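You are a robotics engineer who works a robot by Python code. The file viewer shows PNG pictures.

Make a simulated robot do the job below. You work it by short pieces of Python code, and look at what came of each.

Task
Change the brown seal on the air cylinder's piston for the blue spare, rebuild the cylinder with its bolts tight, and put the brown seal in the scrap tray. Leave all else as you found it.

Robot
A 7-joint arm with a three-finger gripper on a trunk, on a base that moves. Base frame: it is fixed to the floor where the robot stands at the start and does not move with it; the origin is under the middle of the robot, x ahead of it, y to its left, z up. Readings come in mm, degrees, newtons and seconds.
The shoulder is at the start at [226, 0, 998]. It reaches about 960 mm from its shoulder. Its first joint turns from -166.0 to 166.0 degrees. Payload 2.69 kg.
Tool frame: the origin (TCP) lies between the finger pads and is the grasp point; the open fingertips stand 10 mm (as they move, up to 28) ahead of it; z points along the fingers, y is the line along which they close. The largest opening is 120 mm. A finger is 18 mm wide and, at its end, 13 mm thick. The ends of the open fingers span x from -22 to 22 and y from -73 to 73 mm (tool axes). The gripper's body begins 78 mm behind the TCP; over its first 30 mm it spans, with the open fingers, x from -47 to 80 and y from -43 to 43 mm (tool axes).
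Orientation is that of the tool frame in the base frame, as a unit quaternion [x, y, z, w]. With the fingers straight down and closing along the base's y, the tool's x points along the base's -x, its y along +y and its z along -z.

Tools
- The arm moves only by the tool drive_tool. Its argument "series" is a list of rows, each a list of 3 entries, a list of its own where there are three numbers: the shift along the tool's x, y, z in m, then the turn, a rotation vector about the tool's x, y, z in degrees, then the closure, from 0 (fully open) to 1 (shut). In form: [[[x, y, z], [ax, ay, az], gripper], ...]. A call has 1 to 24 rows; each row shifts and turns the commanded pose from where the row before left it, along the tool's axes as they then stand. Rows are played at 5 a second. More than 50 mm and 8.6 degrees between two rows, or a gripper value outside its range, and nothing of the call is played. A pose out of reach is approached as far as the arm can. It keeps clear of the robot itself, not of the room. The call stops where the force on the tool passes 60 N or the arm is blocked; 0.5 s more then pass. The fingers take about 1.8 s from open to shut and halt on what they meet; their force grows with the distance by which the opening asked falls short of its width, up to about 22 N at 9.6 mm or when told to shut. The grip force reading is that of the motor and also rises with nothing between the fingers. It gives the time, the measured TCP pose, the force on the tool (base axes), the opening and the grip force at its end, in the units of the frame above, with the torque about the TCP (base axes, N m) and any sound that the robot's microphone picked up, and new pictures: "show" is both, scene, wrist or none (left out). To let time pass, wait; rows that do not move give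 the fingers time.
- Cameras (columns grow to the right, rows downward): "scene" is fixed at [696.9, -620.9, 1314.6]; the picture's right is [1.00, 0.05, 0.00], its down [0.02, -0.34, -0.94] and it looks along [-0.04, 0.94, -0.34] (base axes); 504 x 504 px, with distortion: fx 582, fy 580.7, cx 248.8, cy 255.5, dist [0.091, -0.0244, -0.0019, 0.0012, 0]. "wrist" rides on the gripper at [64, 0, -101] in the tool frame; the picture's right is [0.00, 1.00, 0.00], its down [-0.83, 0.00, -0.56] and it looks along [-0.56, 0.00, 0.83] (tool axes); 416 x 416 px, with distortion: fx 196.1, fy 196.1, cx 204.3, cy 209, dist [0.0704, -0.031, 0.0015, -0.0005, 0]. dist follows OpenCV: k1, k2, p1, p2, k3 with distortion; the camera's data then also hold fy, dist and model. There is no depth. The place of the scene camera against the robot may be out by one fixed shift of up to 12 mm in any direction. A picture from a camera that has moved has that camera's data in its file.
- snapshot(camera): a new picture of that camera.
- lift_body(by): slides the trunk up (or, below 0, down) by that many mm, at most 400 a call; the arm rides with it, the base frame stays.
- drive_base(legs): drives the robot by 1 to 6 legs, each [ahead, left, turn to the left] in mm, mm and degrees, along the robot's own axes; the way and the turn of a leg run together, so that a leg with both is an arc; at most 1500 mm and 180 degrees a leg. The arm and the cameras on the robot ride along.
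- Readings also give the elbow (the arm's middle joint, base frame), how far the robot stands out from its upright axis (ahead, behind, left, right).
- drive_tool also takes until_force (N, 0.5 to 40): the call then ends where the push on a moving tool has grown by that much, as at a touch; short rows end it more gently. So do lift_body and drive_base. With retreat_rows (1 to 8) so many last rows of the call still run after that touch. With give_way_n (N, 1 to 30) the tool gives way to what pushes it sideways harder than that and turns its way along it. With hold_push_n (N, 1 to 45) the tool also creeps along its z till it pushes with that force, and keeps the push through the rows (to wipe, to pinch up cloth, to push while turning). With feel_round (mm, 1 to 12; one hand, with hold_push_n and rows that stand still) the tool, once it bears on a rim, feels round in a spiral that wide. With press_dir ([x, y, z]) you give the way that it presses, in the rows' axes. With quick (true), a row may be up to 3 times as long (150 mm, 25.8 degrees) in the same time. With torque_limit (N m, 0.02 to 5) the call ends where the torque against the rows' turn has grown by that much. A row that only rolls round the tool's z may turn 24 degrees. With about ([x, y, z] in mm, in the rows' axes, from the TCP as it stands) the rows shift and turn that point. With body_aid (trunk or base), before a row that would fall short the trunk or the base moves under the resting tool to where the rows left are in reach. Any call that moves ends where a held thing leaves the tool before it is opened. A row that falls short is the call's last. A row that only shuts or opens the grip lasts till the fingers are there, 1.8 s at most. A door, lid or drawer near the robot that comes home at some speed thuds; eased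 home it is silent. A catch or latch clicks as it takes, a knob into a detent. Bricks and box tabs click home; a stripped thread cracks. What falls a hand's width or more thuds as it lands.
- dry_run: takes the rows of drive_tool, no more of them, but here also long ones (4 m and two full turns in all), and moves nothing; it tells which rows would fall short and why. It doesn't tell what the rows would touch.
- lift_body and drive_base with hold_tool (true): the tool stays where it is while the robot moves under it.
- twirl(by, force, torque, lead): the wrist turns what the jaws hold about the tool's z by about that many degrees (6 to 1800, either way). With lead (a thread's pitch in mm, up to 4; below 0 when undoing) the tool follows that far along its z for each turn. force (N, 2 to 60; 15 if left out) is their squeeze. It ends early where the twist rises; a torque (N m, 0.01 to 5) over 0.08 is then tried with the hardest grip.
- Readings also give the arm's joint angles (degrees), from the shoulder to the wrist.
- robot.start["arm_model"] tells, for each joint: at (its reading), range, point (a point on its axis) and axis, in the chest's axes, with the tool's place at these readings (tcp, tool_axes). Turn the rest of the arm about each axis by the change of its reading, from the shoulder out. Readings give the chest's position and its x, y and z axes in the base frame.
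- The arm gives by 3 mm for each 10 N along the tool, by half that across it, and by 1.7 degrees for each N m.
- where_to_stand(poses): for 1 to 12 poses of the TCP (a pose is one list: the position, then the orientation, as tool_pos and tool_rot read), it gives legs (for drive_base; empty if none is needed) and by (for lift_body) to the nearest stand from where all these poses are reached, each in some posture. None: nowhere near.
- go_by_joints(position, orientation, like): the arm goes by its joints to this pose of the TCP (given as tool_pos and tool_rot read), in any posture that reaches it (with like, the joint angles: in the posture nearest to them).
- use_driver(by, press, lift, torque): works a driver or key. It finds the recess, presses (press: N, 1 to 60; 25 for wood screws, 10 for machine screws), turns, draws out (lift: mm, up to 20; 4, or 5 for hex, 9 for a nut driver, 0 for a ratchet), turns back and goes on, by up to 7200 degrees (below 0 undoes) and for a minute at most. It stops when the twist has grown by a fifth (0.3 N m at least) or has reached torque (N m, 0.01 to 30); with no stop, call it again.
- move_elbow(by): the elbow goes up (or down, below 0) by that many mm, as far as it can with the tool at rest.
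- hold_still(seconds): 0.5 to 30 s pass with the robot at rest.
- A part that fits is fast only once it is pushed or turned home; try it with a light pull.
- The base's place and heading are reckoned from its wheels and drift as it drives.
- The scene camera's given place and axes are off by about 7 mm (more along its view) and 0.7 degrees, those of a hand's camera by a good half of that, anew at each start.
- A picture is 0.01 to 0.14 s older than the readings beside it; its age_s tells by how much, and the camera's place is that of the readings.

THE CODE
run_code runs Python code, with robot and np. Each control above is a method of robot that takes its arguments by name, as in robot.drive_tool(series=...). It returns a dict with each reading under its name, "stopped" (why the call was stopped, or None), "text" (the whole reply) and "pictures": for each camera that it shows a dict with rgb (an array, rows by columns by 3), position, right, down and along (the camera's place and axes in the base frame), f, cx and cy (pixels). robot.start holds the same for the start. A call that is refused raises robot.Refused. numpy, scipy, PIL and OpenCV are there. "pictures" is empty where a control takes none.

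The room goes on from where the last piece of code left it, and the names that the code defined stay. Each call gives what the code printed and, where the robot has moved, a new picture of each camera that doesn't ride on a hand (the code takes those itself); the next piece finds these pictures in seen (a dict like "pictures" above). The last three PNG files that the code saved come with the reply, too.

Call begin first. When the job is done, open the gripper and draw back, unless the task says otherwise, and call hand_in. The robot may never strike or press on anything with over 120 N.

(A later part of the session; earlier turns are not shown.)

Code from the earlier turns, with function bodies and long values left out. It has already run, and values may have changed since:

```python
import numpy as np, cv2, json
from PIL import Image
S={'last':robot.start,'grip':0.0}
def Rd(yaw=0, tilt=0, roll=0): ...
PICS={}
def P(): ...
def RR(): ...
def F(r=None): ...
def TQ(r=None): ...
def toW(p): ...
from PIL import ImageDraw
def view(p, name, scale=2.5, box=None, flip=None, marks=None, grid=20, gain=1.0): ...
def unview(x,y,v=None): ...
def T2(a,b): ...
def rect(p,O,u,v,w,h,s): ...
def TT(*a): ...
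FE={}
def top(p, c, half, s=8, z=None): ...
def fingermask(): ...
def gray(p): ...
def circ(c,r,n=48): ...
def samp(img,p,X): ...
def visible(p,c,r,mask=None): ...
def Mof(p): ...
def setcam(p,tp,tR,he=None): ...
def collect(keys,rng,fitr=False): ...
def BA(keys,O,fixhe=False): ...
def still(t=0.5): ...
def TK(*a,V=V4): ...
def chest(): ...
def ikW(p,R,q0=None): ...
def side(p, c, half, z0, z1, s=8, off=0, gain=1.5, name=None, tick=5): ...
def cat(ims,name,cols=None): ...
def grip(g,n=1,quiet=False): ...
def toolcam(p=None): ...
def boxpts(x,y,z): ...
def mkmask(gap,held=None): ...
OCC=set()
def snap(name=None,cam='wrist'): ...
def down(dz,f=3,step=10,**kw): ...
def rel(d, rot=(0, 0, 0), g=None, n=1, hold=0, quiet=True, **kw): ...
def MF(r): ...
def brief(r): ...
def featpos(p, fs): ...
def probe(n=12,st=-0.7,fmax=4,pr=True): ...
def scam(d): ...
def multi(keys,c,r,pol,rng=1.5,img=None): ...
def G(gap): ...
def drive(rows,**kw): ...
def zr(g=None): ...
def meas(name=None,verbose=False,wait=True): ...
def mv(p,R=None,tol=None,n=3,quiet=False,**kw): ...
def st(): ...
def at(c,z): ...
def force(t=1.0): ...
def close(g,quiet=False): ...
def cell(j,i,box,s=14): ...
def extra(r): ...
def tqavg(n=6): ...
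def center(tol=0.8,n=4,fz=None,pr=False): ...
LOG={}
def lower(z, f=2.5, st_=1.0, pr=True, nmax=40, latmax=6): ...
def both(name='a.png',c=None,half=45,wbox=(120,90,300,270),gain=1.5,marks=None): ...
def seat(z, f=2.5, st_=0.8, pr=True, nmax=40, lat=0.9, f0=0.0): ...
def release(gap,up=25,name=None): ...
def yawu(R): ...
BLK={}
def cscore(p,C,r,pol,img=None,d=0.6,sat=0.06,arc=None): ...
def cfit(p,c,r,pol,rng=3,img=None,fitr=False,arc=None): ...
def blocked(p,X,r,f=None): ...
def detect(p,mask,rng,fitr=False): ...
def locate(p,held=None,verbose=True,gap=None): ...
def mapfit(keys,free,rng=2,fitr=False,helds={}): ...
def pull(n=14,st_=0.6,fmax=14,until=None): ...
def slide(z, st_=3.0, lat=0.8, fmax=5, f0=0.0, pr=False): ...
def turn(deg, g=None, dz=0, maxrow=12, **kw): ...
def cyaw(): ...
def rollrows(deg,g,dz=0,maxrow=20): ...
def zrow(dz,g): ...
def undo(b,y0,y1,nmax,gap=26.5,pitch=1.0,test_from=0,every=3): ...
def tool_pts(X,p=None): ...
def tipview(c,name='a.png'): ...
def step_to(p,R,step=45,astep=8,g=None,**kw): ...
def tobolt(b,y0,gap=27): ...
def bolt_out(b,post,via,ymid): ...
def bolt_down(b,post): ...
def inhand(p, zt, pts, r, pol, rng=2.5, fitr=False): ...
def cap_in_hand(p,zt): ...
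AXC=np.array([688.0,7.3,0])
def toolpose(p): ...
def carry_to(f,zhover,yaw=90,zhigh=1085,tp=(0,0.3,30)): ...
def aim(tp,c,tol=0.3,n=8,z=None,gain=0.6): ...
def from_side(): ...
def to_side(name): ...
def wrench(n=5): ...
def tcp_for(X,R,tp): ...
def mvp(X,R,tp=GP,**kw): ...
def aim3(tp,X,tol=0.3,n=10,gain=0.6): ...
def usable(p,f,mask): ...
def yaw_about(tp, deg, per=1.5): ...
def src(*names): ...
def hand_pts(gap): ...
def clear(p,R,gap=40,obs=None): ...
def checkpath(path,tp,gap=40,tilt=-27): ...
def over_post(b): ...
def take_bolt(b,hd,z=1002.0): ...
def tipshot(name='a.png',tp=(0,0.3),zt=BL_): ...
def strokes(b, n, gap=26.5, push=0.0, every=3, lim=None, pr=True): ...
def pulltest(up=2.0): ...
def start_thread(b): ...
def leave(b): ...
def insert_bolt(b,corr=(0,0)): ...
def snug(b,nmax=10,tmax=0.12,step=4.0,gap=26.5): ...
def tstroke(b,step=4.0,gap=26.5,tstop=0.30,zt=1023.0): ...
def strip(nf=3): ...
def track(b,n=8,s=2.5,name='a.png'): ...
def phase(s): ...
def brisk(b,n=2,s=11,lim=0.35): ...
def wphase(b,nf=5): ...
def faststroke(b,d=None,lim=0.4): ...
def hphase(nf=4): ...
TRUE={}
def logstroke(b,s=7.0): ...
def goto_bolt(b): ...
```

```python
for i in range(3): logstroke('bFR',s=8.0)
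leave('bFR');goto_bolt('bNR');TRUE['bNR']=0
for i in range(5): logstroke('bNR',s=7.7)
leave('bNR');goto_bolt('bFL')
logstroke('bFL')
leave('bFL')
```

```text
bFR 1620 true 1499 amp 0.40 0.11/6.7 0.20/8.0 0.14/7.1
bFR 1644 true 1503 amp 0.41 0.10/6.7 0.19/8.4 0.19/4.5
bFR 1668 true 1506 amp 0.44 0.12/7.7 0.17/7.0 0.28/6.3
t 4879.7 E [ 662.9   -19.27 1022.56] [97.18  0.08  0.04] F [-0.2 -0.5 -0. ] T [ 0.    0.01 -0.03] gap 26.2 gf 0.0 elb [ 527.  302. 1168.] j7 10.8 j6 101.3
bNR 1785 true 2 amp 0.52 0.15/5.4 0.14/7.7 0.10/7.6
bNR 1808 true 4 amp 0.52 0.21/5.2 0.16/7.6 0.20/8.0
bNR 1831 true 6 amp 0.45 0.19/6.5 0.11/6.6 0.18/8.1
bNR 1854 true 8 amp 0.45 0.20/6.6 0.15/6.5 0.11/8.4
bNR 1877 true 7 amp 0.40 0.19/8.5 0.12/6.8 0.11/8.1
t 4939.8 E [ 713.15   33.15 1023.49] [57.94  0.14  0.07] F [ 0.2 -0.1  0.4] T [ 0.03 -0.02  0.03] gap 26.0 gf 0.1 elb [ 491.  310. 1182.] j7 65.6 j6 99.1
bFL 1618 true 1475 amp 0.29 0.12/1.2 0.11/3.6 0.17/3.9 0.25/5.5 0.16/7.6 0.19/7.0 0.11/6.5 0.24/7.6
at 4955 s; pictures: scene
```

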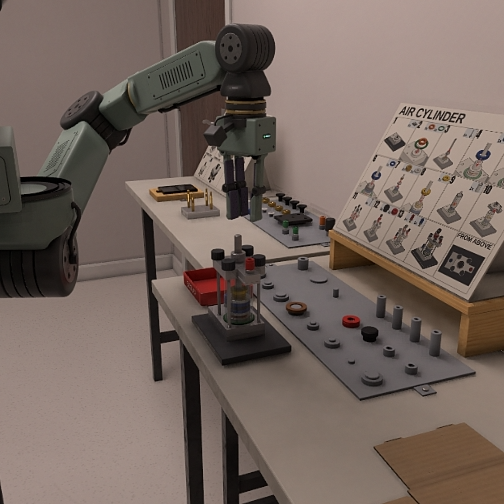

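```python
for k in ('bNR','bNL','bFR','bFL'): print(k,k in OCC, FE[k])
for k in ('P1','P2','P3','P4'): OCC.discard(k)
mv([790,0,1070],Rd(90),g=G(38),quiet=True)
mv(at(FE['L'],960),Rd(90),step=25,quiet=True);meas('y0',True)
mv(at(FE['L'],910),Rd(90),step=10,tol=0.5,quiet=True);meas('y1',True)
print({k:(np.round(v,2) if isinstance(v,np.ndarray) else '') for k,v in LOG['collar'].items()})
q=snap(None,'scene')
for z in (860,861,862,863):
    c=at(FE['L'],z)
    print(z,[np.round(np.r_[cfit(PICS[k],c,6.5,-1,fitr=True)[0][:2]-c[:2],cfit(PICS[k],c,6.5,-1,fitr=True)[1:]],2) for k in ('y0','y1')])
cat([side(q,at(FE['L'],0),28,835,885,s=12,gain=1.4),view(PICS['y1'],None,7.5,(170,130,250,210),gain=1.5,marks=[circ(at(FE['L'],861),15)]),view(PICS['collar_grasp'],None,7.5,(170,140,250,220),gain=1.5)],'a.png')
```

```text
bNR True [ 663.18  -19.62 1000.35]
bNL True [661.93  32.43 999.56]
bFR True [714.45 -18.12 999.55]
bFL True [713.43  33.8  998.65]
loc [886.09 -26.89 960.42] [90.25  0.28 -0.1 ] corr [ 0.04  0.37 -0.1 ] [('F', 0.08), ('P1', 0.1), ('P2', 0.09), ('P3', 0.07)]
loc [886.08 -26.63 909.41] [90.12  0.24  0.03] corr [ 0.75  0.47 -0.13] [('F', 0.09), ('P2', 0.06)]
{'pick': array([ 688.11,    6.61, 1032.97]), 'yaw': '', 'put': array([886.45, -26.61, 891.23]), 'putR': ''}
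860 [array([0.55, 0.7 , 7.3 , 0.4 ]), array([0.35, 1.2 , 7.25, 0.49])]
861 [array([0.55, 0.35, 7.25, 0.4 ]), array([0.35, 0.75, 7.2 , 0.5 ])]
862 [array([0.55, 0.05, 7.25, 0.4 ]), array([0.35, 0.35, 7.15, 0.5 ])]
863 [array([ 0.55, -0.25,  7.2 ,  0.4 ]), array([ 0.4, -0.1,  7.1,  0.5])]
at 4966 s; pictures: scene
```

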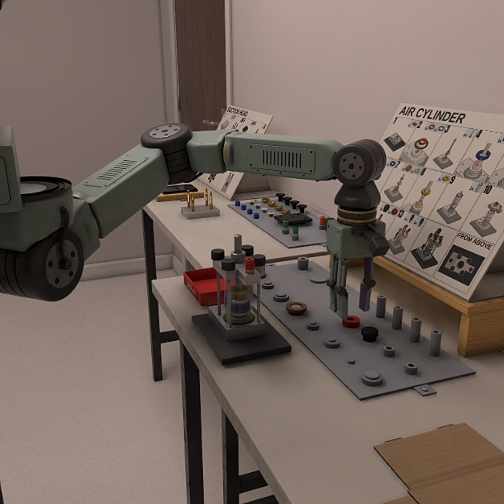

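```python
import os;print(os.getcwd(),os.listdir('.'))
cat([side(q,at(FE['L'],0),28,835,885,s=12,gain=1.4),view(PICS['y1'],None,7.5,(170,130,250,210),gain=1.5,marks=[circ(at(FE['L'],862),15)]),view(PICS['collar_grasp'],None,7.5,(170,140,250,220),gain=1.5)],'c.png',cols=3)
```

```text
/workdir/runs/start0 ['now.json', '.link', 'r1.png', '.new', 'a.png', '.mark', 'c.png', '.shown', 'printed.txt', 'r2.png', 'pics', 'r0.png', 'b.png']
at 4966 s; pictures: none, as the robot has not moved
```

View /workdir/runs/start0/c.png

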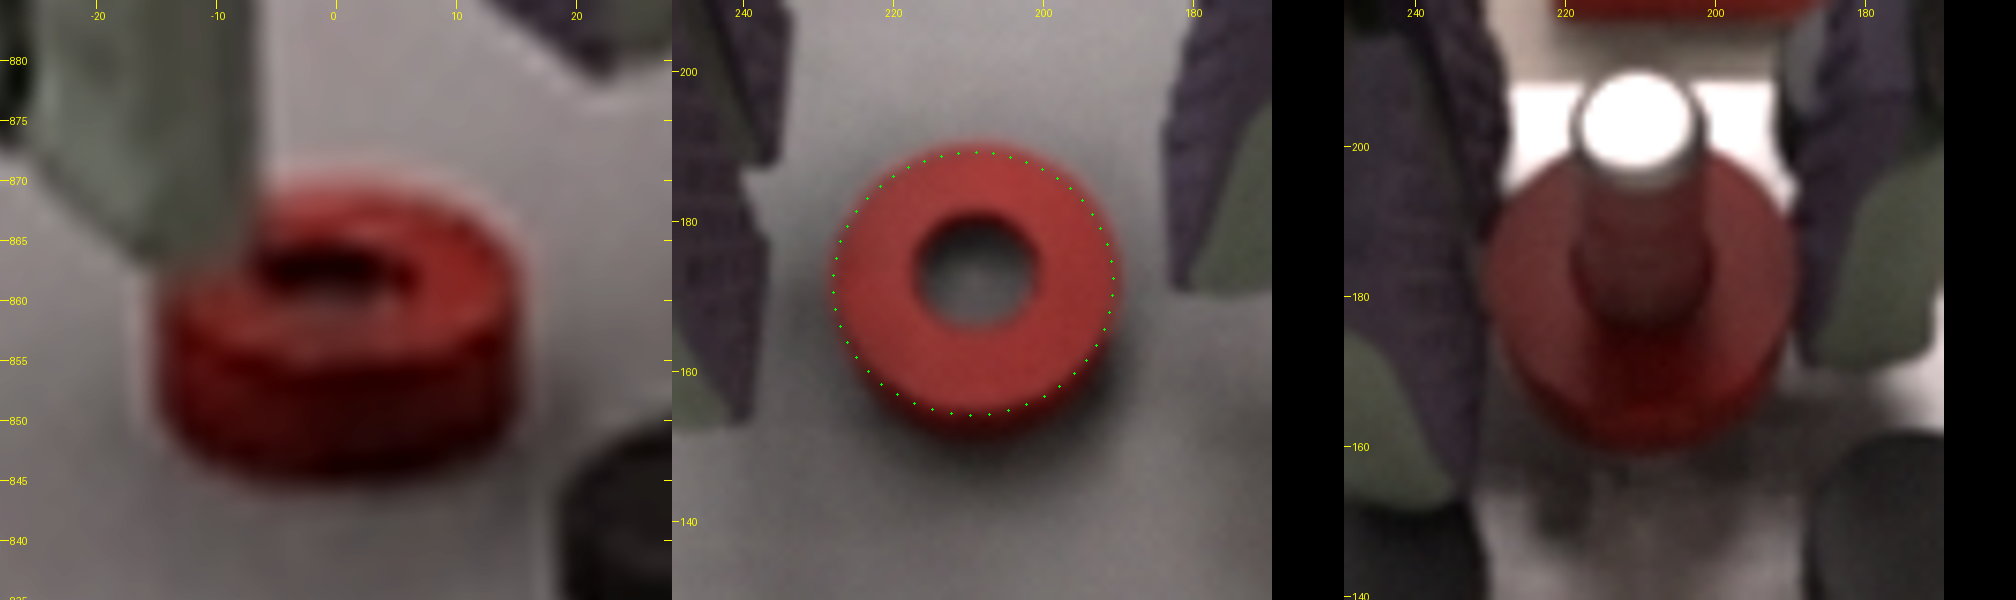

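```python
tg=np.array([886.7+0.3,-26.6,0])
mv(at(tg,898),Rd(90),step=4,until_force=2,tol=0.4,quiet=True)
lower(891.2,f=0.9,st_=1.5,pr=False,latmax=1.5)
r=close(G(27.5));r=close(G(21));print(MF(r))
S['held']=(16,24,42);meas()
print(center(tol=0.6,n=3))
r=rel([0,0,2],hold=3);print(MF(r),r['finger_gap'])
r=rel([0,0,10],n=4,hold=3);print(MF(r),r['finger_gap'],extra(r))
meas();st();p=S['pic']
o,q=inhand(p,29.2,[(0,0.4)],15.3,(-1,'far'),fitr=True);print(o)
o2,q=inhand(p,29.2,[(0,0.4)],7.1,-1,fitr=True);print(o2)
both('a.png',c=at(FE['L'],868),half=25,wbox=(170,140,250,220),marks=[circ(tool_pts([0,0.4,29.2]),15.3),circ(tool_pts([0,0.4,29.2]),7.1,20)])
```

```text
t 4976.0 E [886.5  -27.16 891.42] [89.62  0.17 -0.04] F [-0.1 -0.2 -0.1] T [ 0.06 -0.02  0.  ] gap 37.9 gf 0.1 elb [ 636.  235. 1126.] j7 38.4 j6 88.6
t 4977.5 P [885.7 -24.9 890. ] ypr [89.7  0.2 -0. ] F [0.  0.1 0.3] T [ 0.01 -0.   -0.01] gap 29.7 gf 3.2 elb [ 636.  235. 1126.] j [-47, 104, 89, 99, 76, 89, 39]  
t 4979.2 P [885.7 -24.9 890. ] ypr [89.7  0.2 -0. ] F [0.  0.1 0.2] T [ 0.02 -0.04  0.03] gap 29.7 gf 18.4 elb [ 636.  235. 1126.] j [-47, 104, 89, 99, 76, 89, 39]  
[0.02 0.1  0.24]
[ 0.01 -0.08  0.17]
[-0.06  0.08  0.01] 29.7
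[-0.31 -0.11  0.24] 29.7 []
t 4983.5 E [886.68 -26.44 903.34] [89.6   0.21 -0.03] F [-0.3  0.3  0.3] T [0.01 0.02 0.01] gap 29.7 gf 18.0 elb [ 637.  233. 1133.] j7 38.8 j6 89.6
[[-0.7   0.25 14.65  0.4 ]]
[[-0.75  0.05  7.1   0.57]]
at 4984 s; pictures: scene, a.png
```

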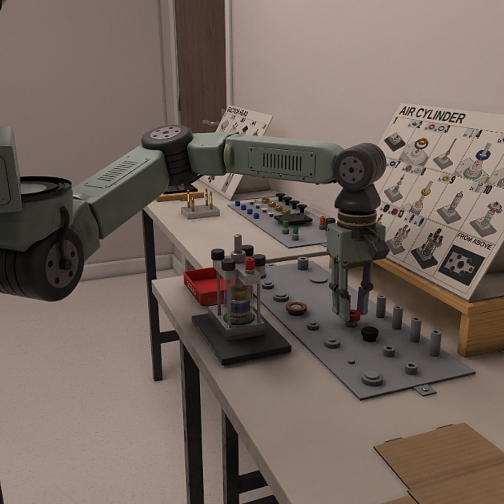

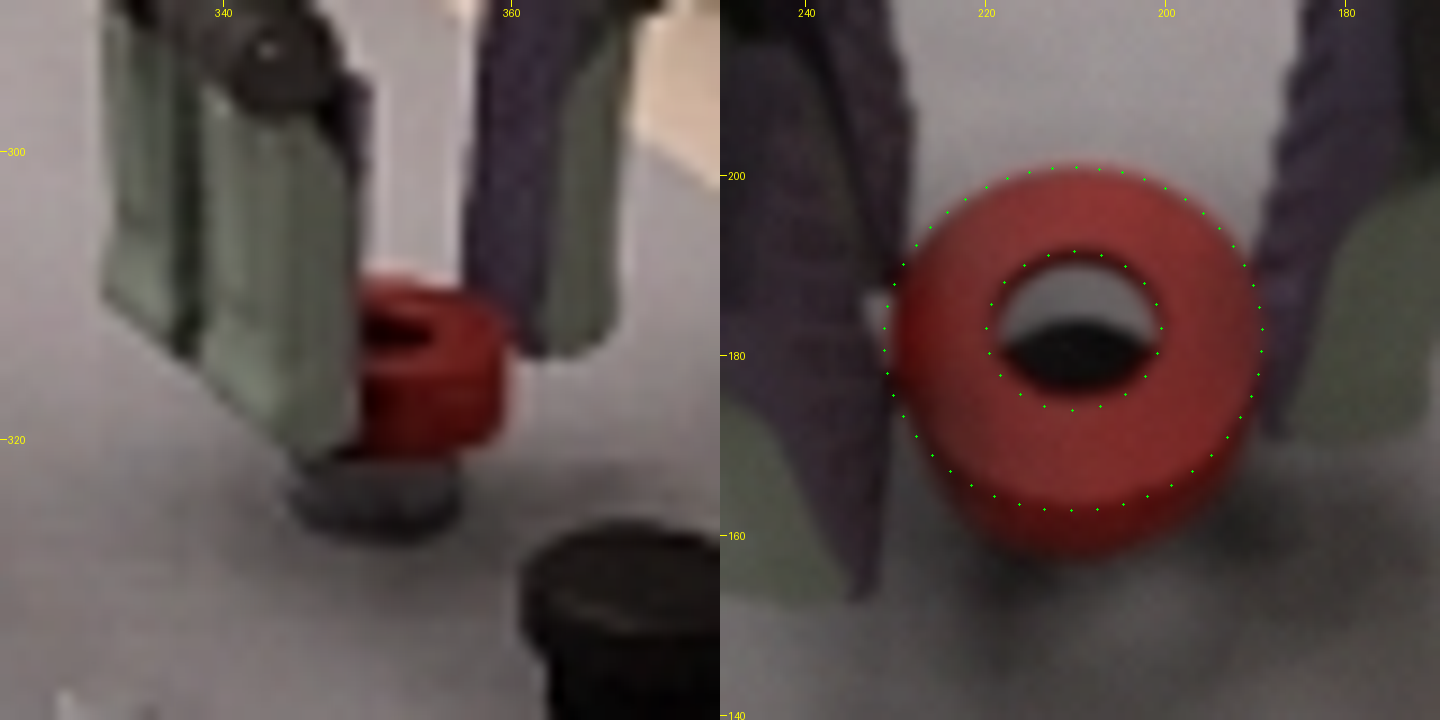

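```python
TPk=[-0.5,0.2,35]
OCC.discard('L');BLK.pop('collar',None)
mv([875,-20,970],Rd(90),step=12,quiet=True)
mv([790,0,1084],Rd(90),step=16,quiet=True)
mv(at(AXC,1084),Rd(90),step=12,tol=0.5,quiet=True);meas(verbose=True)
aim(TPk,[688.2,7.3],z=1075,n=6);meas(verbose=True)
f=seat(1052,f=1.2,st_=1.5,f0=-0.05,lat=0.7,pr=False)
both('b.png',c=at(AXC,1020),half=25,wbox=(170,140,250,220))
assert S['E'][0][2]<1054
f=seat(1031.0,f=3.0,st_=0.8,f0=-0.05,lat=0.8)
both('a.png',c=at(AXC,1005),half=25,wbox=(170,140,250,220))
```

```text
loc [ 687.83    6.82 1084.82] [90.2   0.06  0.18] corr [ 0.45  0.39 -0.56] [('F', 0.38), ('fit', 0.24)]
aim err [ 0.82 -0.34] z 1039.6 it 5 nf 3 [90.12  0.08  0.13]
loc [ 689.12    6.44 1074.62] [90.12  0.07  0.13] corr [ 0.94  0.39 -0.37] [('E', 0.1), ('F', 0.3), ('fit', 0.28)]
t 5016.6 E [ 689.54    7.66 1051.34] [90.14  0.12  0.12] F [-0.2  0.1 -0.1] T [ 0.01 -0.05  0.  ] gap 29.7 gf 18.6 elb [ 497.  302. 1198.] j7 28.5 j6 100.9
   cmd [ 689.54    7.66 1050.54] z 1050.9 F [-0.02 -0.18  0.37] 
   cmd [ 689.54    7.66 1049.74] z 1050.9 F [-0.07  0.06  0.01] 
   cmd [ 689.54    7.66 1048.94] z 1050.4 F [ 0.22 -0.15 -0.02] 
   cmd [ 689.54    7.66 1048.14] z 1050.5 F [-0.19  0.07 -0.04] 
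   cmd [ 689.54    7.66 1047.34] z 1050.6 F [ 0.02  0.03 -0.12] 
   cmd [ 689.54    7.66 1046.54] z 1047.0 F [0.1  0.5  0.36] 
   cmd [ 689.54    7.66 1045.74] z 1047.1 F [-0.17  0.3  -0.12] 
   cmd [ 689.54    7.66 1044.94] z 1046.8 F [0.07 0.13 0.25] 
   cmd [ 689.54    7.66 1044.14] z 1045.8 F [ 0.   -0.38 -0.01] 
   cmd [ 689.54    7.66 1043.34] z 1045.8 F [ 0.22 -0.17 -0.48] 
   cmd [ 689.54    7.66 1042.54] z 1044.9 F [-0.    0.1  -0.15] 
   cmd [ 689.54    7.66 1041.74] z 1043.3 F [ 0.03  0.1  -0.43] 
   cmd [ 689.54    7.66 1040.94] z 1042.2 F [-0.07 -0.02  0.07] 
   cmd [ 689.54    7.66 1040.14] z 1042.5 F [-0.2  -0.13 -0.19] 
   cmd [ 689.54    7.66 1039.34] z 1041.7 F [-0.1   0.15 -0.26] 
   cmd [ 689.54    7.66 1038.54] z 1039.9 F [-0.09  0.21  0.05] 
   cmd [ 689.54    7.66 1037.74] z 1039.9 F [-0.05  0.21 -0.26] 
   cmd [ 689.54    7.66 1036.94] z 1039.2 F [-0.32  0.16  0.1 ] 
   cmd [ 689.54    7.66 1036.14] z 1037.2 F [0.02 0.05 0.07] 
   cmd [ 689.54    7.66 1035.34] z 1036.6 F [ 0.59  0.03 -0.34] 
   cmd [ 689.54    7.66 1034.54] z 1036.6 F [ 0.13 -0.14 -0.11] 
   cmd [ 689.54    7.66 1033.74] z 1036.5 F [-0.98  0.1  -0.08] 
   cmd [ 689.38    7.67 1032.94] z 1035.1 F [-0.26 -0.16 -0.2 ] 
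   cmd [ 689.38    7.67 1032.14] z 1032.8 F [-1.04 -0.18 -1.1 ] ['heard: snap']
   cmd [ 689.2     7.64 1031.34] z 1032.8 F [-0.32 -0.31 -0.26] 
   cmd [ 689.2     7.64 1031.  ] z 1032.8 F [-0.35  0.06  2.74] 
t 5041.4 E [ 688.61    7.27 1033.11] [90.13  0.2   0.15] F [-0.  -0.   2.7] T [ 0.03 -0.05  0.01] gap 29.7 gf 18.4 elb [ 498.  303. 1192.] j7 27.8 j6 99.2
at 5041 s; pictures: scene, b.png, a.png
```

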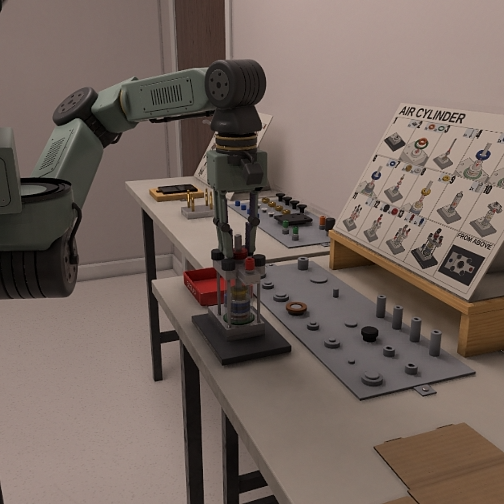

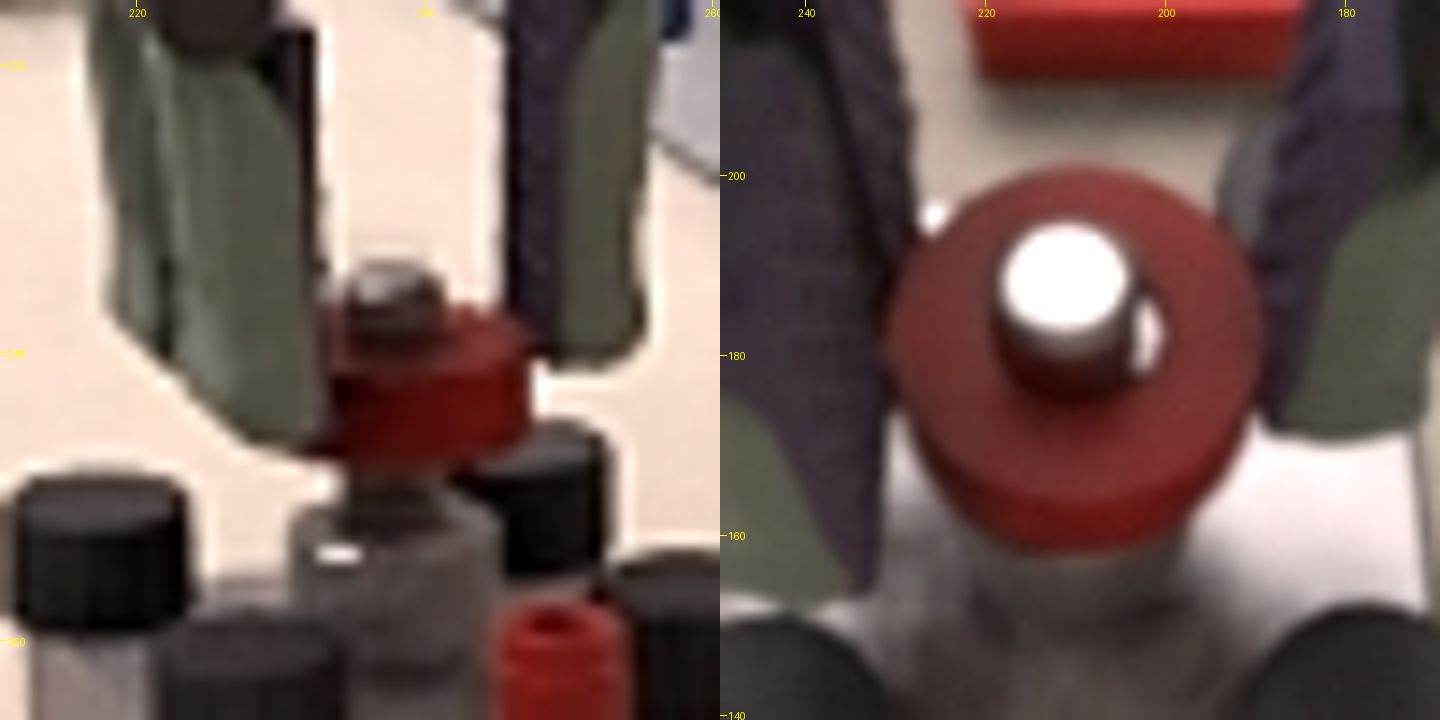

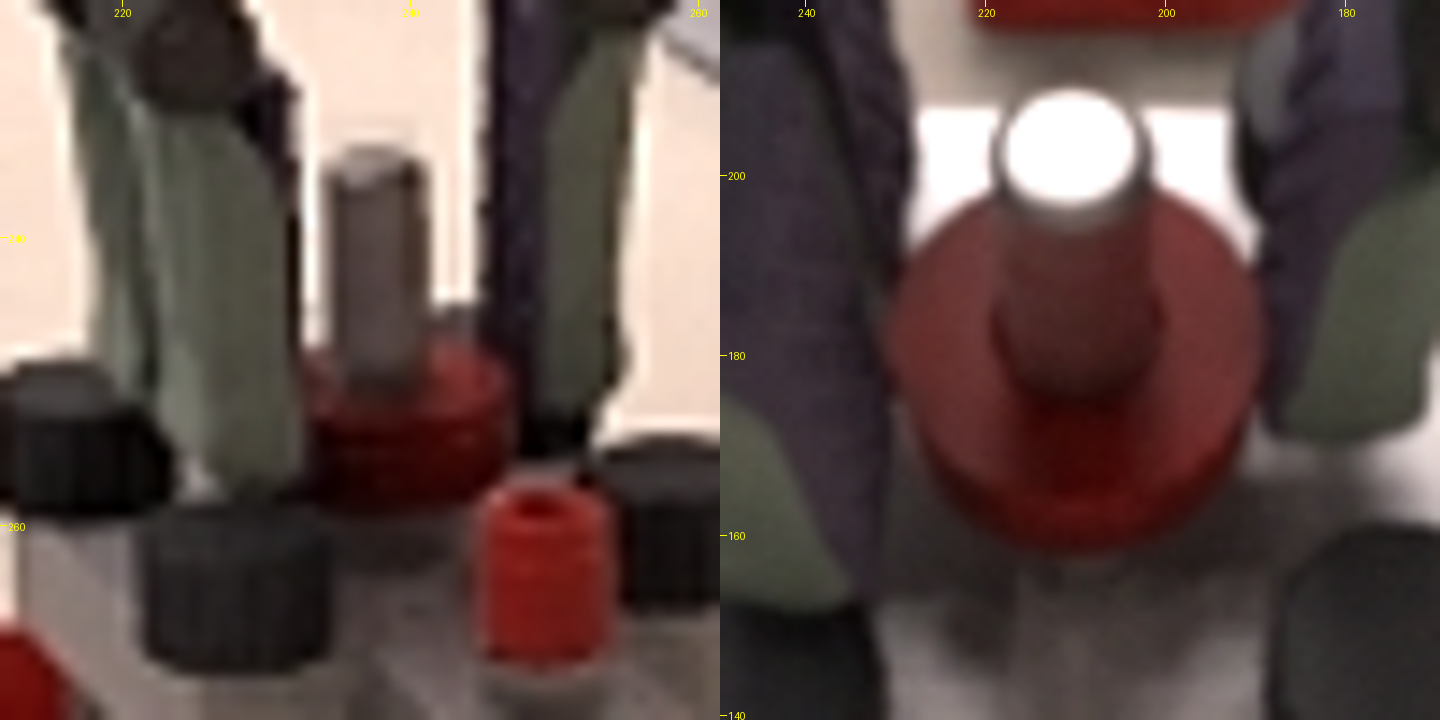

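```python
n_=0
for i in range(9):
    r=rel([0,0,0.45],hold=4);n_+=1;f=MF(r);print(P()[2],f,extra(r))
    if f[2]<-2.0 or extra(r): break
rel([0,0,-0.45*(n_-2)],hold=3);meas();st()
print(release(38,20,'collar')[0])
mv(at(AXC,1082),Rd(90),step=15,until_force=3,quiet=True)
mv([800,-50,1060],Rd(90),quiet=True)
mv(at(FE['M'],960),Rd(90),step=25,quiet=True);meas('z0',True)
mv(at(FE['M'],915),Rd(90),step=10,tol=0.5,quiet=True);meas('z1',True)
print({k:(np.round(v,2) if isinstance(v,np.ndarray) else '') for k,v in LOG['knob'].items()})
q=snap(None,'scene')
for z in (867,868,869,870):
    c=at(FE['M'],z)
    print(z,[np.round(np.r_[o[0][:2]-c[:2],o[1:]],2) for o in (cfit(PICS[k],c,13.7,(-1,'far'),fitr=True) for k in ('z0','z1'))])
cat([side(q,at(FE['M'],0),25,835,885,s=12,gain=1.6),view(PICS['z1'],None,7.5,(170,130,250,210),gain=1.5,marks=[circ(at(FE['M'],868),13.7)])],'a.png')
```

```text
1032.8 [-0.33 -0.   -0.02] []
1032.8 [-0.   -0.16  0.01] []
1032.8 [-0.01  0.17 -0.04] []
1032.8 [-0.27 -0.25 -0.04] []
1032.8 [-0.49 -0.2  -3.03] []
t 5048.3 E [ 688.56    7.3  1032.73] [90.08  0.39  0.11] F [ 2.  -1.2 -0.5] T [ 0.02 -0.08  0.02] gap 29.7 gf 18.2 elb [ 498.  303. 1190.] j7 27.7 j6 99.2
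[ 688.54    7.35 1032.94]
loc [886.33 -88.57 960.79] [89.69  0.1   0.1 ] corr [ 0.19  0.87 -0.06] [('G', 0.12), ('K', 0.37), ('L', 0.14), ('N', 0.27), ('P3', 0.08), ('P4', 0.18)]
loc [887.87 -86.36 914.13] [89.84 -0.17  0.2 ] corr [ 0.17 -0.29  0.59] [('G', 0.09), ('L', 0.15), ('N', 0.38), ('P3', 0.16), ('P4', 0.13)]
{'pick': array([ 688.44,    6.7 , 1064.08]), 'yaw': '', 'put': array([887.73, -87.22, 894.28]), 'putR': ''}
867 [array([-0.15,  0.6 , 13.4 ,  0.78]), array([-0.25,  0.6 , 13.55,  0.87])]
868 [array([-0.1 ,  0.25, 13.3 ,  0.78]), array([-0.25,  0.15, 13.45,  0.87])]
869 [array([-0.1 , -0.05, 13.2 ,  0.78]), array([-0.25, -0.3 , 13.35,  0.87])]
870 [array([-0.1 , -0.4 , 13.15,  0.78]), array([-0.2 , -0.75, 13.3 ,  0.88])]
at 5065 s; pictures: scene, a.png
```

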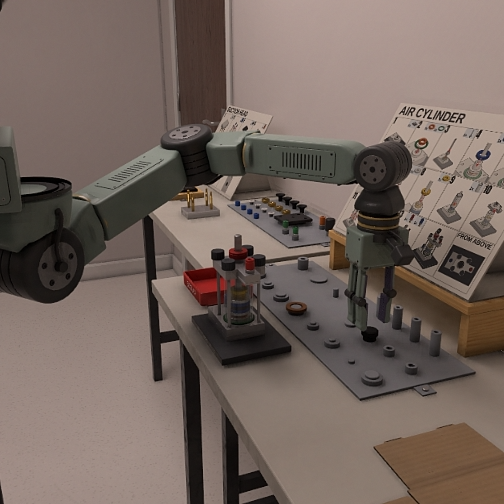

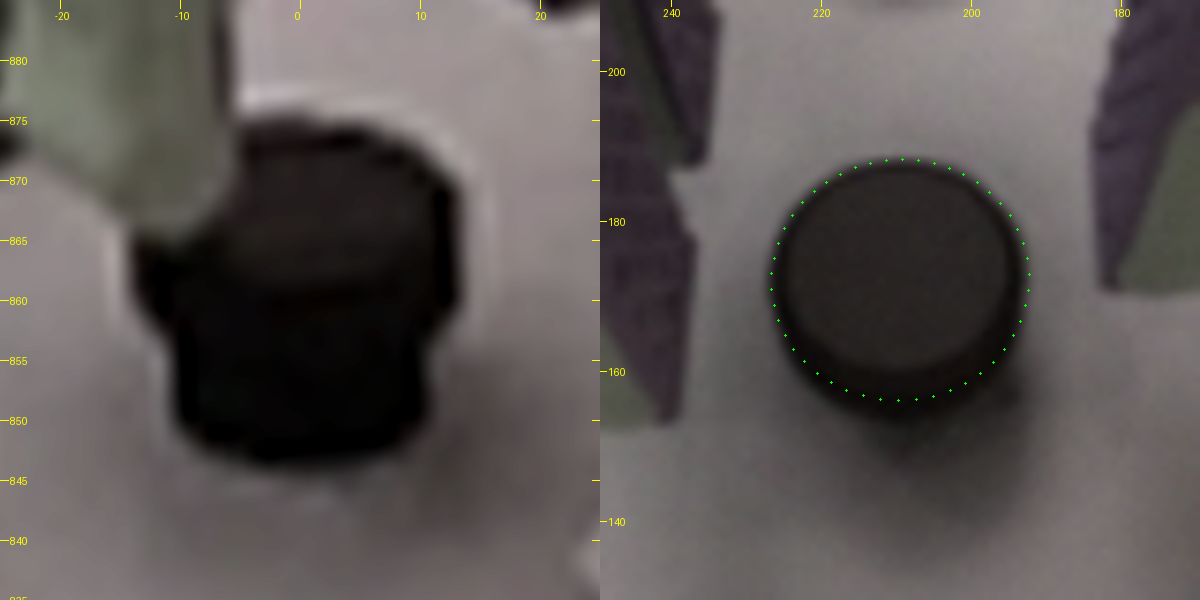

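```python
tg=np.array([887.5+0.3,-86.5,0])
mv(at(tg,902),Rd(90),step=4,until_force=2,tol=0.4,quiet=True)
lower(893.3,f=0.9,st_=1.5,pr=False,latmax=1.5)
r=close(G(24.5));r=close(1.0);print(MF(r))
S['held']=(15,20,45);meas();ZK=S['E'][0][2]
print(center(tol=0.6,n=3))
r=rel([0,0,2],hold=3);print(MF(r),r['finger_gap'])
r=rel([0,0,10],n=4,hold=3);print(MF(r),r['finger_gap'],extra(r))
meas();st();p=S['pic']
o,q=inhand(p,ZK-867.5,[(0,0.4)],13.5,(-1,'far'),fitr=True);print(ZK,o)
assert abs(o[0,0])<1.3 and abs(o[0,1]-0.4)<0.8 and 26<S['last']['finger_gap']<28.5
TPo=[o[0,0],o[0,1],43]
OCC.discard('M');BLK.pop('knob',None)
mv([875,-75,970],Rd(90),step=16,quiet=True)
mv([790,-20,1086],Rd(90),step=20,quiet=True)
mv(at(AXC,1086),Rd(90),step=12,tol=0.5,quiet=True);meas(verbose=True)
aim(TPo,[688.1,7.3],z=1078,n=8,gain=0.5);meas(verbose=True)
both('a.png',c=at(AXC,1030),half=25,wbox=(170,130,250,210),marks=[circ(at(AXC,1004),15.3)])
```

```text
t 5076.9 E [888.5  -87.91 893.2 ] [89.82 -0.03  0.16] F [-0.3  0.1  0.1] T [-0.03  0.   -0.01] gap 38.1 gf 0.0 elb [ 664.  194. 1127.] j7 32.7 j6 89.1
t 5078.4 P [886.4 -88.5 892.8] ypr [89.8  0.   0.2] F [-0.1  0.1  0.3] T [ 0.    0.01 -0.02] gap 27.1 gf 5.7 elb [ 665.  199. 1126.] j [-39, 104, 89, 97, 76, 89, 33]  
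t 5079.9 P [886.4 -88.5 892.8] ypr [89.8  0.   0.2] F [0.1 0.1 0.1] T [-0.01 -0.01  0.03] gap 27.1 gf 20.8 elb [ 665.  199. 1126.] j [-39, 104, 89, 97, 76, 89, 33]  
[0.1  0.13 0.11]
[-0.19  0.1  -0.08]
[-0.13  0.05 -0.24] 27.1
[ 0.22 -0.   -0.15] 27.1 []
t 5084.2 E [887.75 -87.65 905.7 ] [89.82  0.01  0.19] F [ 0.4 -0.1 -0.2] T [-0.04  0.02  0.02] gap 27.1 gf 20.5 elb [ 662.  196. 1131.] j7 32.9 j6 90.1
893.2166056773382 [[-1.35  0.55 13.55  0.85]]
Traceback (most recent call last):
  File "code200", line 11, in <module>
    assert abs(o[0,0])<1.3 and abs(o[0,1]-0.4)<0.8 and 26<S['last']['finger_gap']<28.5
           ^^^^^^^^^^^^^^^^^^^^^^^^^^^^^^^^^^^^^^^^^^^^^^^^^^^^^^^^^^^^^^^^^^^^^^^^^^^
AssertionError
at 5084 s; pictures: scene
```

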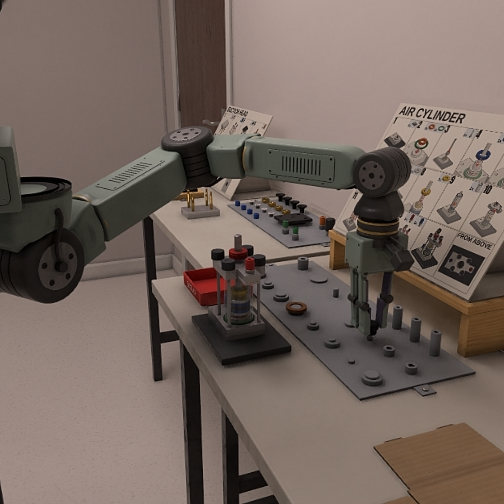

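```python
TPo=[-1.3,0.5,43]
OCC.discard('M');BLK.pop('knob',None)
mv([875,-75,970],Rd(90),step=16,quiet=True)
mv([790,-20,1086],Rd(90),step=20,quiet=True)
mv(at(AXC,1086)+[0.5,-1.3,0],Rd(90),step=12,tol=0.5,quiet=True);meas(verbose=True)
aim(TPo,[688.1,7.3],z=1078,n=8,gain=0.5);meas(verbose=True)
both('a.png',c=at(AXC,1030),half=25,wbox=(170,130,250,210),marks=[circ(at(AXC,1004),15.0),circ(tool_pts([-1.3,0.5,25.7]),13.5)])
```

```text
loc [ 688.15    6.25 1086.76] [90.16  0.05  0.18] corr [0.56 0.91 0.04] [('fit', 0.07)]
aim err [-0.59  0.41] z 1035.2 it 7 nf 3 [90.11 -0.03  0.14]
loc [ 688.01    6.32 1078.23] [90.11 -0.02  0.15] corr [ 0.6   1.21 -0.32] [('E', 0.27), ('F', 0.11), ('fit', 0.27)]
at 5103 s; pictures: scene, a.png
```

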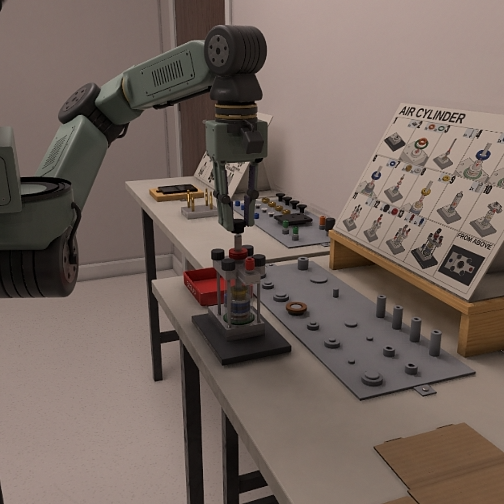

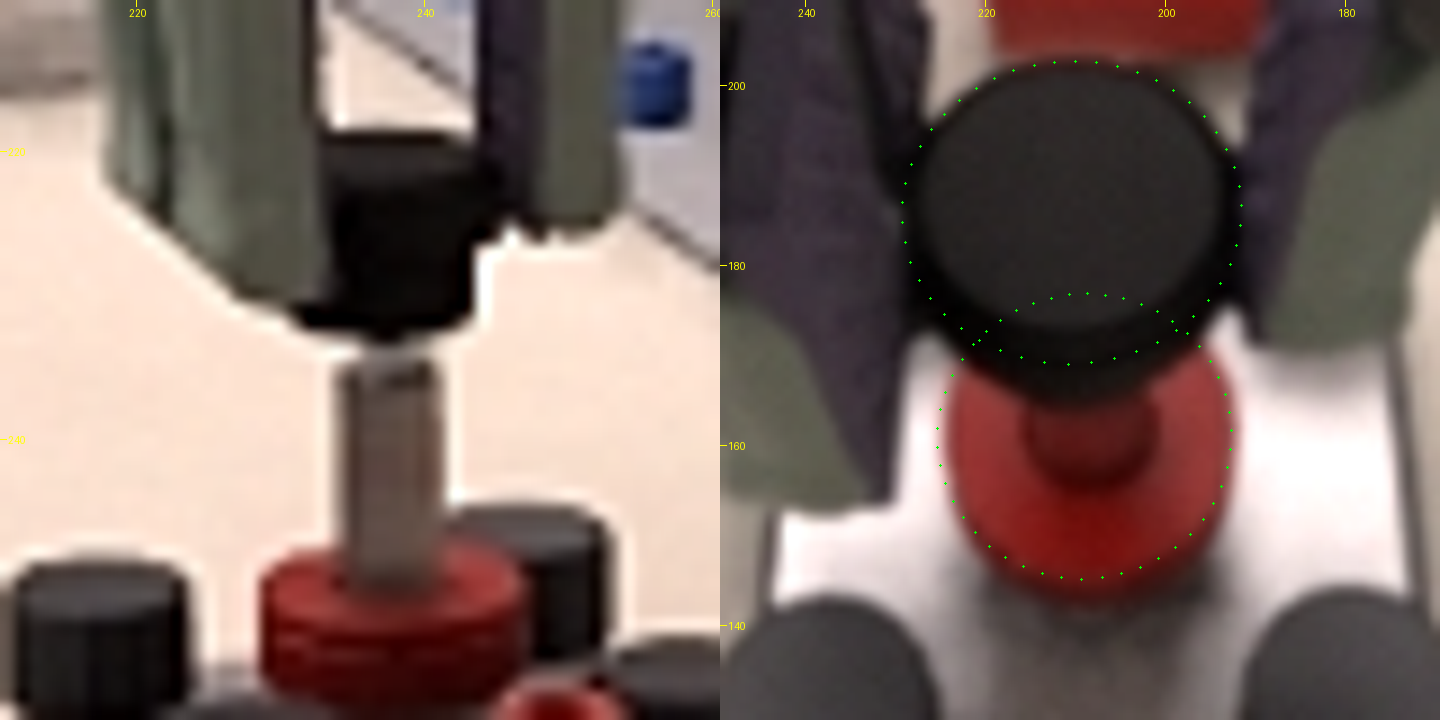

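```python
d=np.array([0.95,-0.3,0]);rel(d);S['E']=(S['E'][0]+d,S['E'][1])
f=seat(1059.5,f=3.0,st_=0.8,f0=-0.1,lat=0.8)
both('a.png',c=at(AXC,1020),half=25,wbox=(170,130,250,210))
```

```text
cmd [ 688.96    6.02 1077.43] z 1077.7 F [-0.17 -0.06  0.19] 
   cmd [ 688.96    6.02 1076.63] z 1077.7 F [ 0.23 -0.04 -0.01] 
   cmd [ 688.96    6.02 1075.83] z 1076.2 F [-0.08 -0.39 -0.27] 
   cmd [ 688.96    6.02 1075.03] z 1075.4 F [-0.37 -0.35  0.23] 
   cmd [ 688.96    6.02 1074.23] z 1073.3 F [ 0.16  0.13 -0.32] 
   cmd [ 688.96    6.02 1073.43] z 1072.6 F [-0.39 -0.21 -0.01] 
   cmd [ 688.96    6.02 1072.63] z 1072.6 F [-0.    0.1   0.08] 
   cmd [ 688.96    6.02 1071.83] z 1071.7 F [-0.08 -0.24  0.43] 
   cmd [ 688.96    6.02 1071.03] z 1070.9 F [-0.12  0.23  1.49] 
   cmd [ 688.96    6.02 1070.23] z 1070.7 F [-0.18  0.37  1.15] 
   cmd [ 688.96    6.02 1069.43] z 1069.7 F [-0.4   1.6   0.89] 
   cmd [ 688.9     6.28 1068.63] z 1069.9 F [ 0.31  0.56 -0.02] 
   cmd [ 688.9     6.28 1067.83] z 1067.8 F [-0.18  0.37  0.09] 
   cmd [ 688.9     6.28 1067.03] z 1067.1 F [-0.05  0.48 -0.06] 
   cmd [ 688.9     6.28 1066.23] z 1066.2 F [0.02 0.2  0.1 ] 
   cmd [ 688.9     6.28 1065.43] z 1064.8 F [ 0.08 -0.1   0.38] 
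   cmd [ 688.9     6.28 1064.63] z 1064.8 F [-0.2   0.1  -0.24] 
   cmd [ 688.9     6.28 1063.83] z 1064.5 F [-0.2   0.03 -0.21] 
   cmd [ 688.9     6.28 1063.03] z 1063.4 F [0.06 0.19 0.51] 
   cmd [ 688.9     6.28 1062.23] z 1063.4 F [ 0.22  0.19 -0.25] 
   cmd [ 688.9     6.28 1061.43] z 1063.3 F [0.73 2.3  2.94] ['heard: snap']
   cmd [ 689.02    6.67 1061.43] z 1063.3 F [0.11 0.32 2.75] 
   cmd [ 689.02    6.67 1060.63] z 1063.3 F [0.22 0.5  5.28] 
   cmd [ 689.02    6.67 1060.63] z 1063.3 F [0.19 0.41 4.99] 
t 5126.3 E [ 689.03    5.77 1063.16] [90.2  -0.02  0.18] F [-0.   0.1  4.7] T [-0.01  0.01 -0.02] gap 27.1 gf 20.8 elb [ 508.  300. 1190.] j7 26.6 j6 103.9
at 5126 s; pictures: scene, a.png
```

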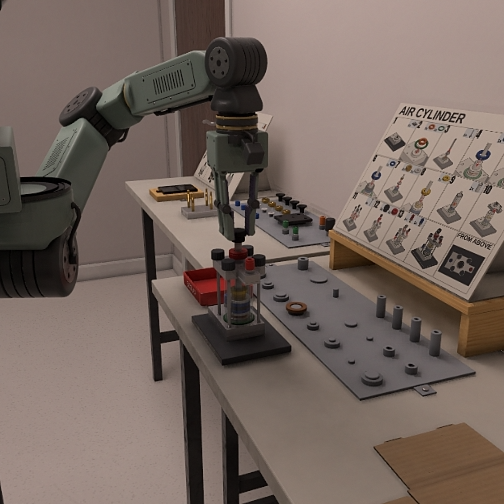

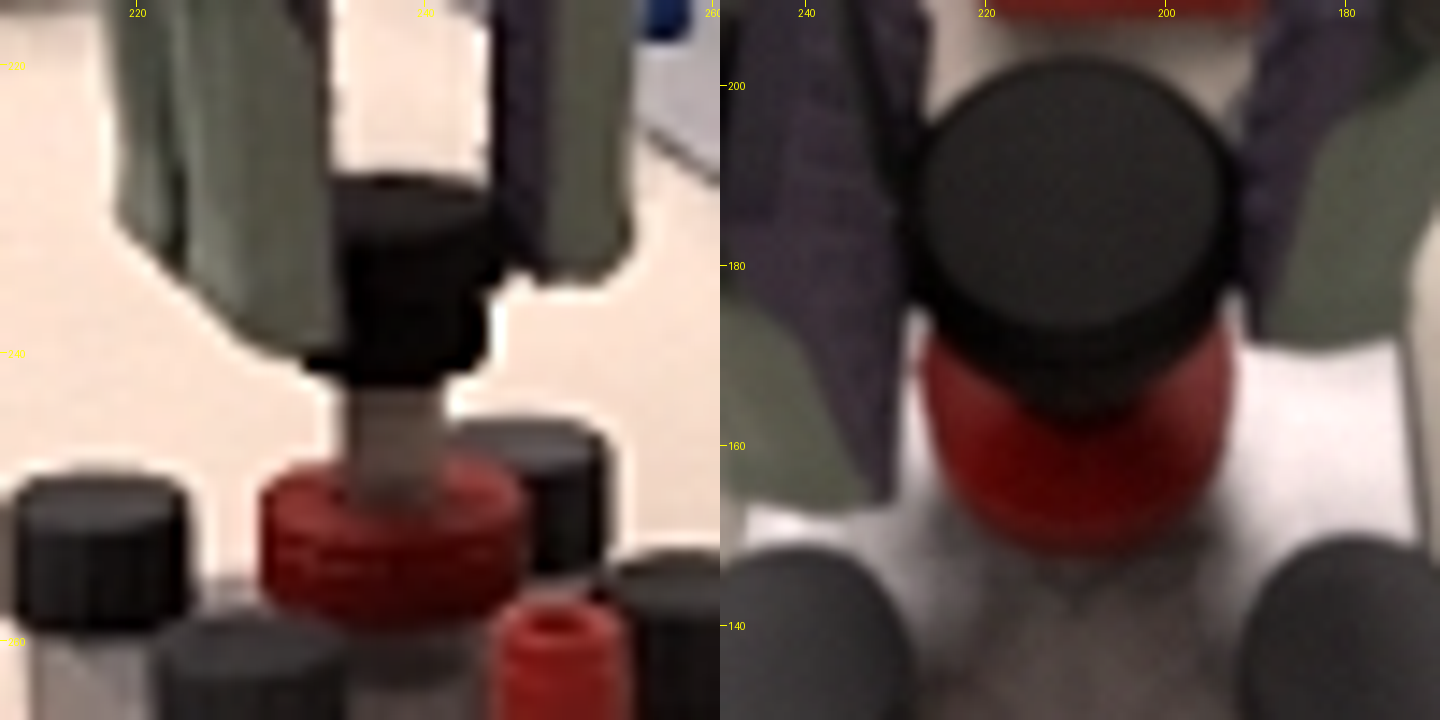

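```python
for i in range(8):
    r=rel([0,0,0.9],hold=4);f=MF(r);print(P()[2],f,extra(r))
    if f[2]<-3.5 or extra(r): break
meas()
f=seat(1060,f=1.5,st_=0.8,f0=-0.1,lat=0.8)
print(release(40,22,'knob')[0])
BLK['knobS']=(at(AXC,0),14,1020,1039)
```

```text
1063.3 [0.12 0.18 2.76] []
1063.4 [ 0.23 -0.01  0.32] []
1063.4 [ 0.27  0.06 -0.07] []
1063.9 [-0.07 -0.09 -2.03] []
1063.3 [-0.35  0.17 -2.01] []
1065.4 [ 0.09 -0.25 -1.94] []
1065.8 [ 0.01  0.06 -1.98] []
1067.2 [-0.51 -0.02 -1.64] []
   cmd [ 689.65    6.17 1066.49] z 1066.1 F [-0.15 -0.26 -1.81] 
   cmd [ 689.65    6.17 1065.69] z 1065.6 F [-0.14  0.04 -2.05] 
   cmd [ 689.65    6.17 1064.89] z 1065.7 F [ 0.   -0.22 -1.88] 
   cmd [ 689.65    6.17 1064.09] z 1063.9 F [-0.39  0.36 -1.88] 
   cmd [ 689.65    6.17 1063.29] z 1063.4 F [-0.34  0.24 -1.62] 
   cmd [ 689.65    6.17 1062.49] z 1063.3 F [ 0.17  0.53 -0.05] 
   cmd [ 689.65    6.17 1061.69] z 1063.2 F [-0.39  0.33  2.36] 
   cmd [ 689.65    6.17 1061.69] z 1063.2 F [-0.08  0.33  2.47] 
t 5144.2 E [ 689.44    6.1  1062.96] [90.17 -0.04  0.14] F [ 0.3 -0.1  2.4] T [-0.01  0.03  0.01] gap 27.1 gf 20.4 elb [ 510.  300. 1191.] j7 26.6 j6 104.0
[ 689.42    6.1  1063.08]
at 5149 s; pictures: scene
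```

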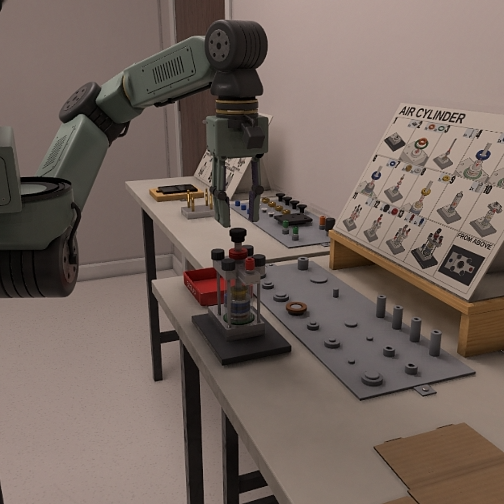

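```python
mv(at(AXC,1092),Rd(90),quiet=True)
mv([712,150,1092],Rd(90),g=0,quiet=True)
mv([715,205,1020],Rd(90),step=20,tol=0.8,quiet=True);meas('tr0',True)
p=PICS['tr0']
ims=[top(p,[712,200,880],110,s=3.5),top(PICS['w2'],[712,200,880],110,s=3.5)]
out=[]
for im in ims:
    im=Image.fromarray(np.clip(im*1.3,0,255).astype(np.uint8));d=ImageDraw.Draw(im)
    for n in range(620,820,20): y=(822-n)*3.5;d.line([0,y,8,y],fill='yellow');d.text((10,y-5),str(n),fill='yellow')
    for l in range(100,310,20): x=(310-l)*3.5;d.line([x,0,x,8],fill='yellow');d.text((x-8,10),str(l),fill='yellow')
    out.append(im)
cat(out,'a.png')
```

```text
loc [ 715.2   204.92 1020.03] [90.2  -0.14 -0.22] corr [ 0.32 -0.24  0.31] [('A', 0.32), ('B', 0.14), ('C', 0.11), ('I', 0.01), ('J', 0.18)]
at 5158 s; pictures: scene, a.png
```

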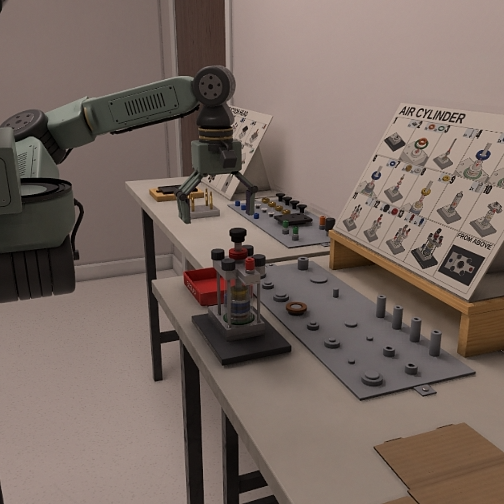

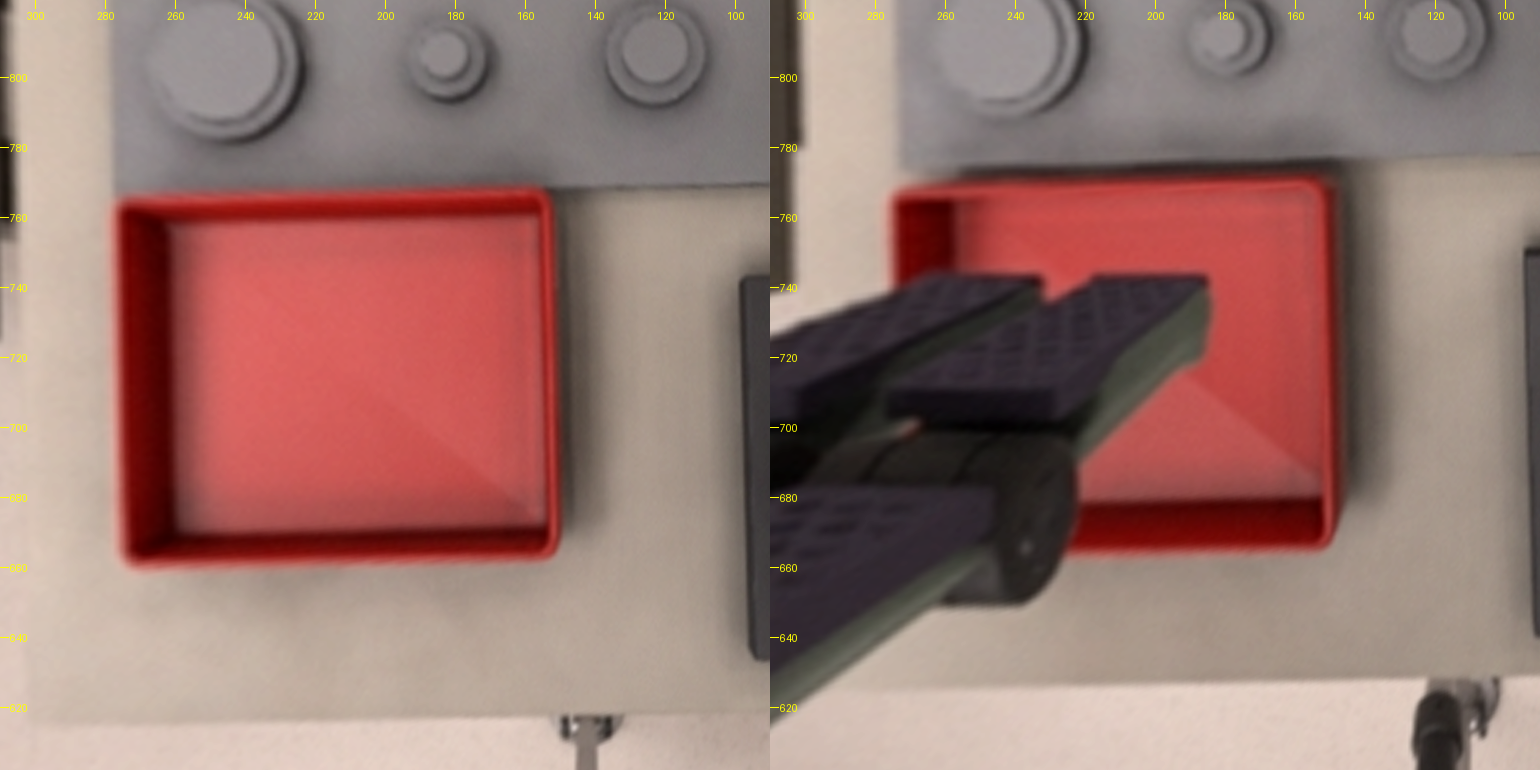

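```python
OBS={'cyl':(AXC,50,1040)}
mv([800,150,1020],Rd(90),g=G(48),quiet=True)
print(clear(at(FE['D'],891),Rd(90),48))
mv(at(FE['D'],960),Rd(90),step=25,quiet=True)
mv(at(FE['D'],908),Rd(90),step=10,tol=0.5,quiet=True);meas(verbose=True);p=S['pic']
cD=at(FE['D'],863.5)
c1,r1,s1=cfit(p,cD,19.4,(-1,'far'),fitr=True);print(c1,r1,s1)
both('a.png',c=at(FE['D'],865),half=25,wbox=(160,125,260,225),marks=[circ(cD,19.4),circ(cD,11.2)])
```

```text
('cyl', 28.3)
loc [816.92  53.41 907.49] [89.99  0.07 -0.22] corr [ 0.31 -0.4  -0.19] [('B', 0.1), ('C', 0.01), ('E', 0.05), ('L', 0.04)]
[816.52  53.1  863.5 ] 19.549999999999997 0.5490251854299015
at 5165 s; pictures: scene, a.png
```

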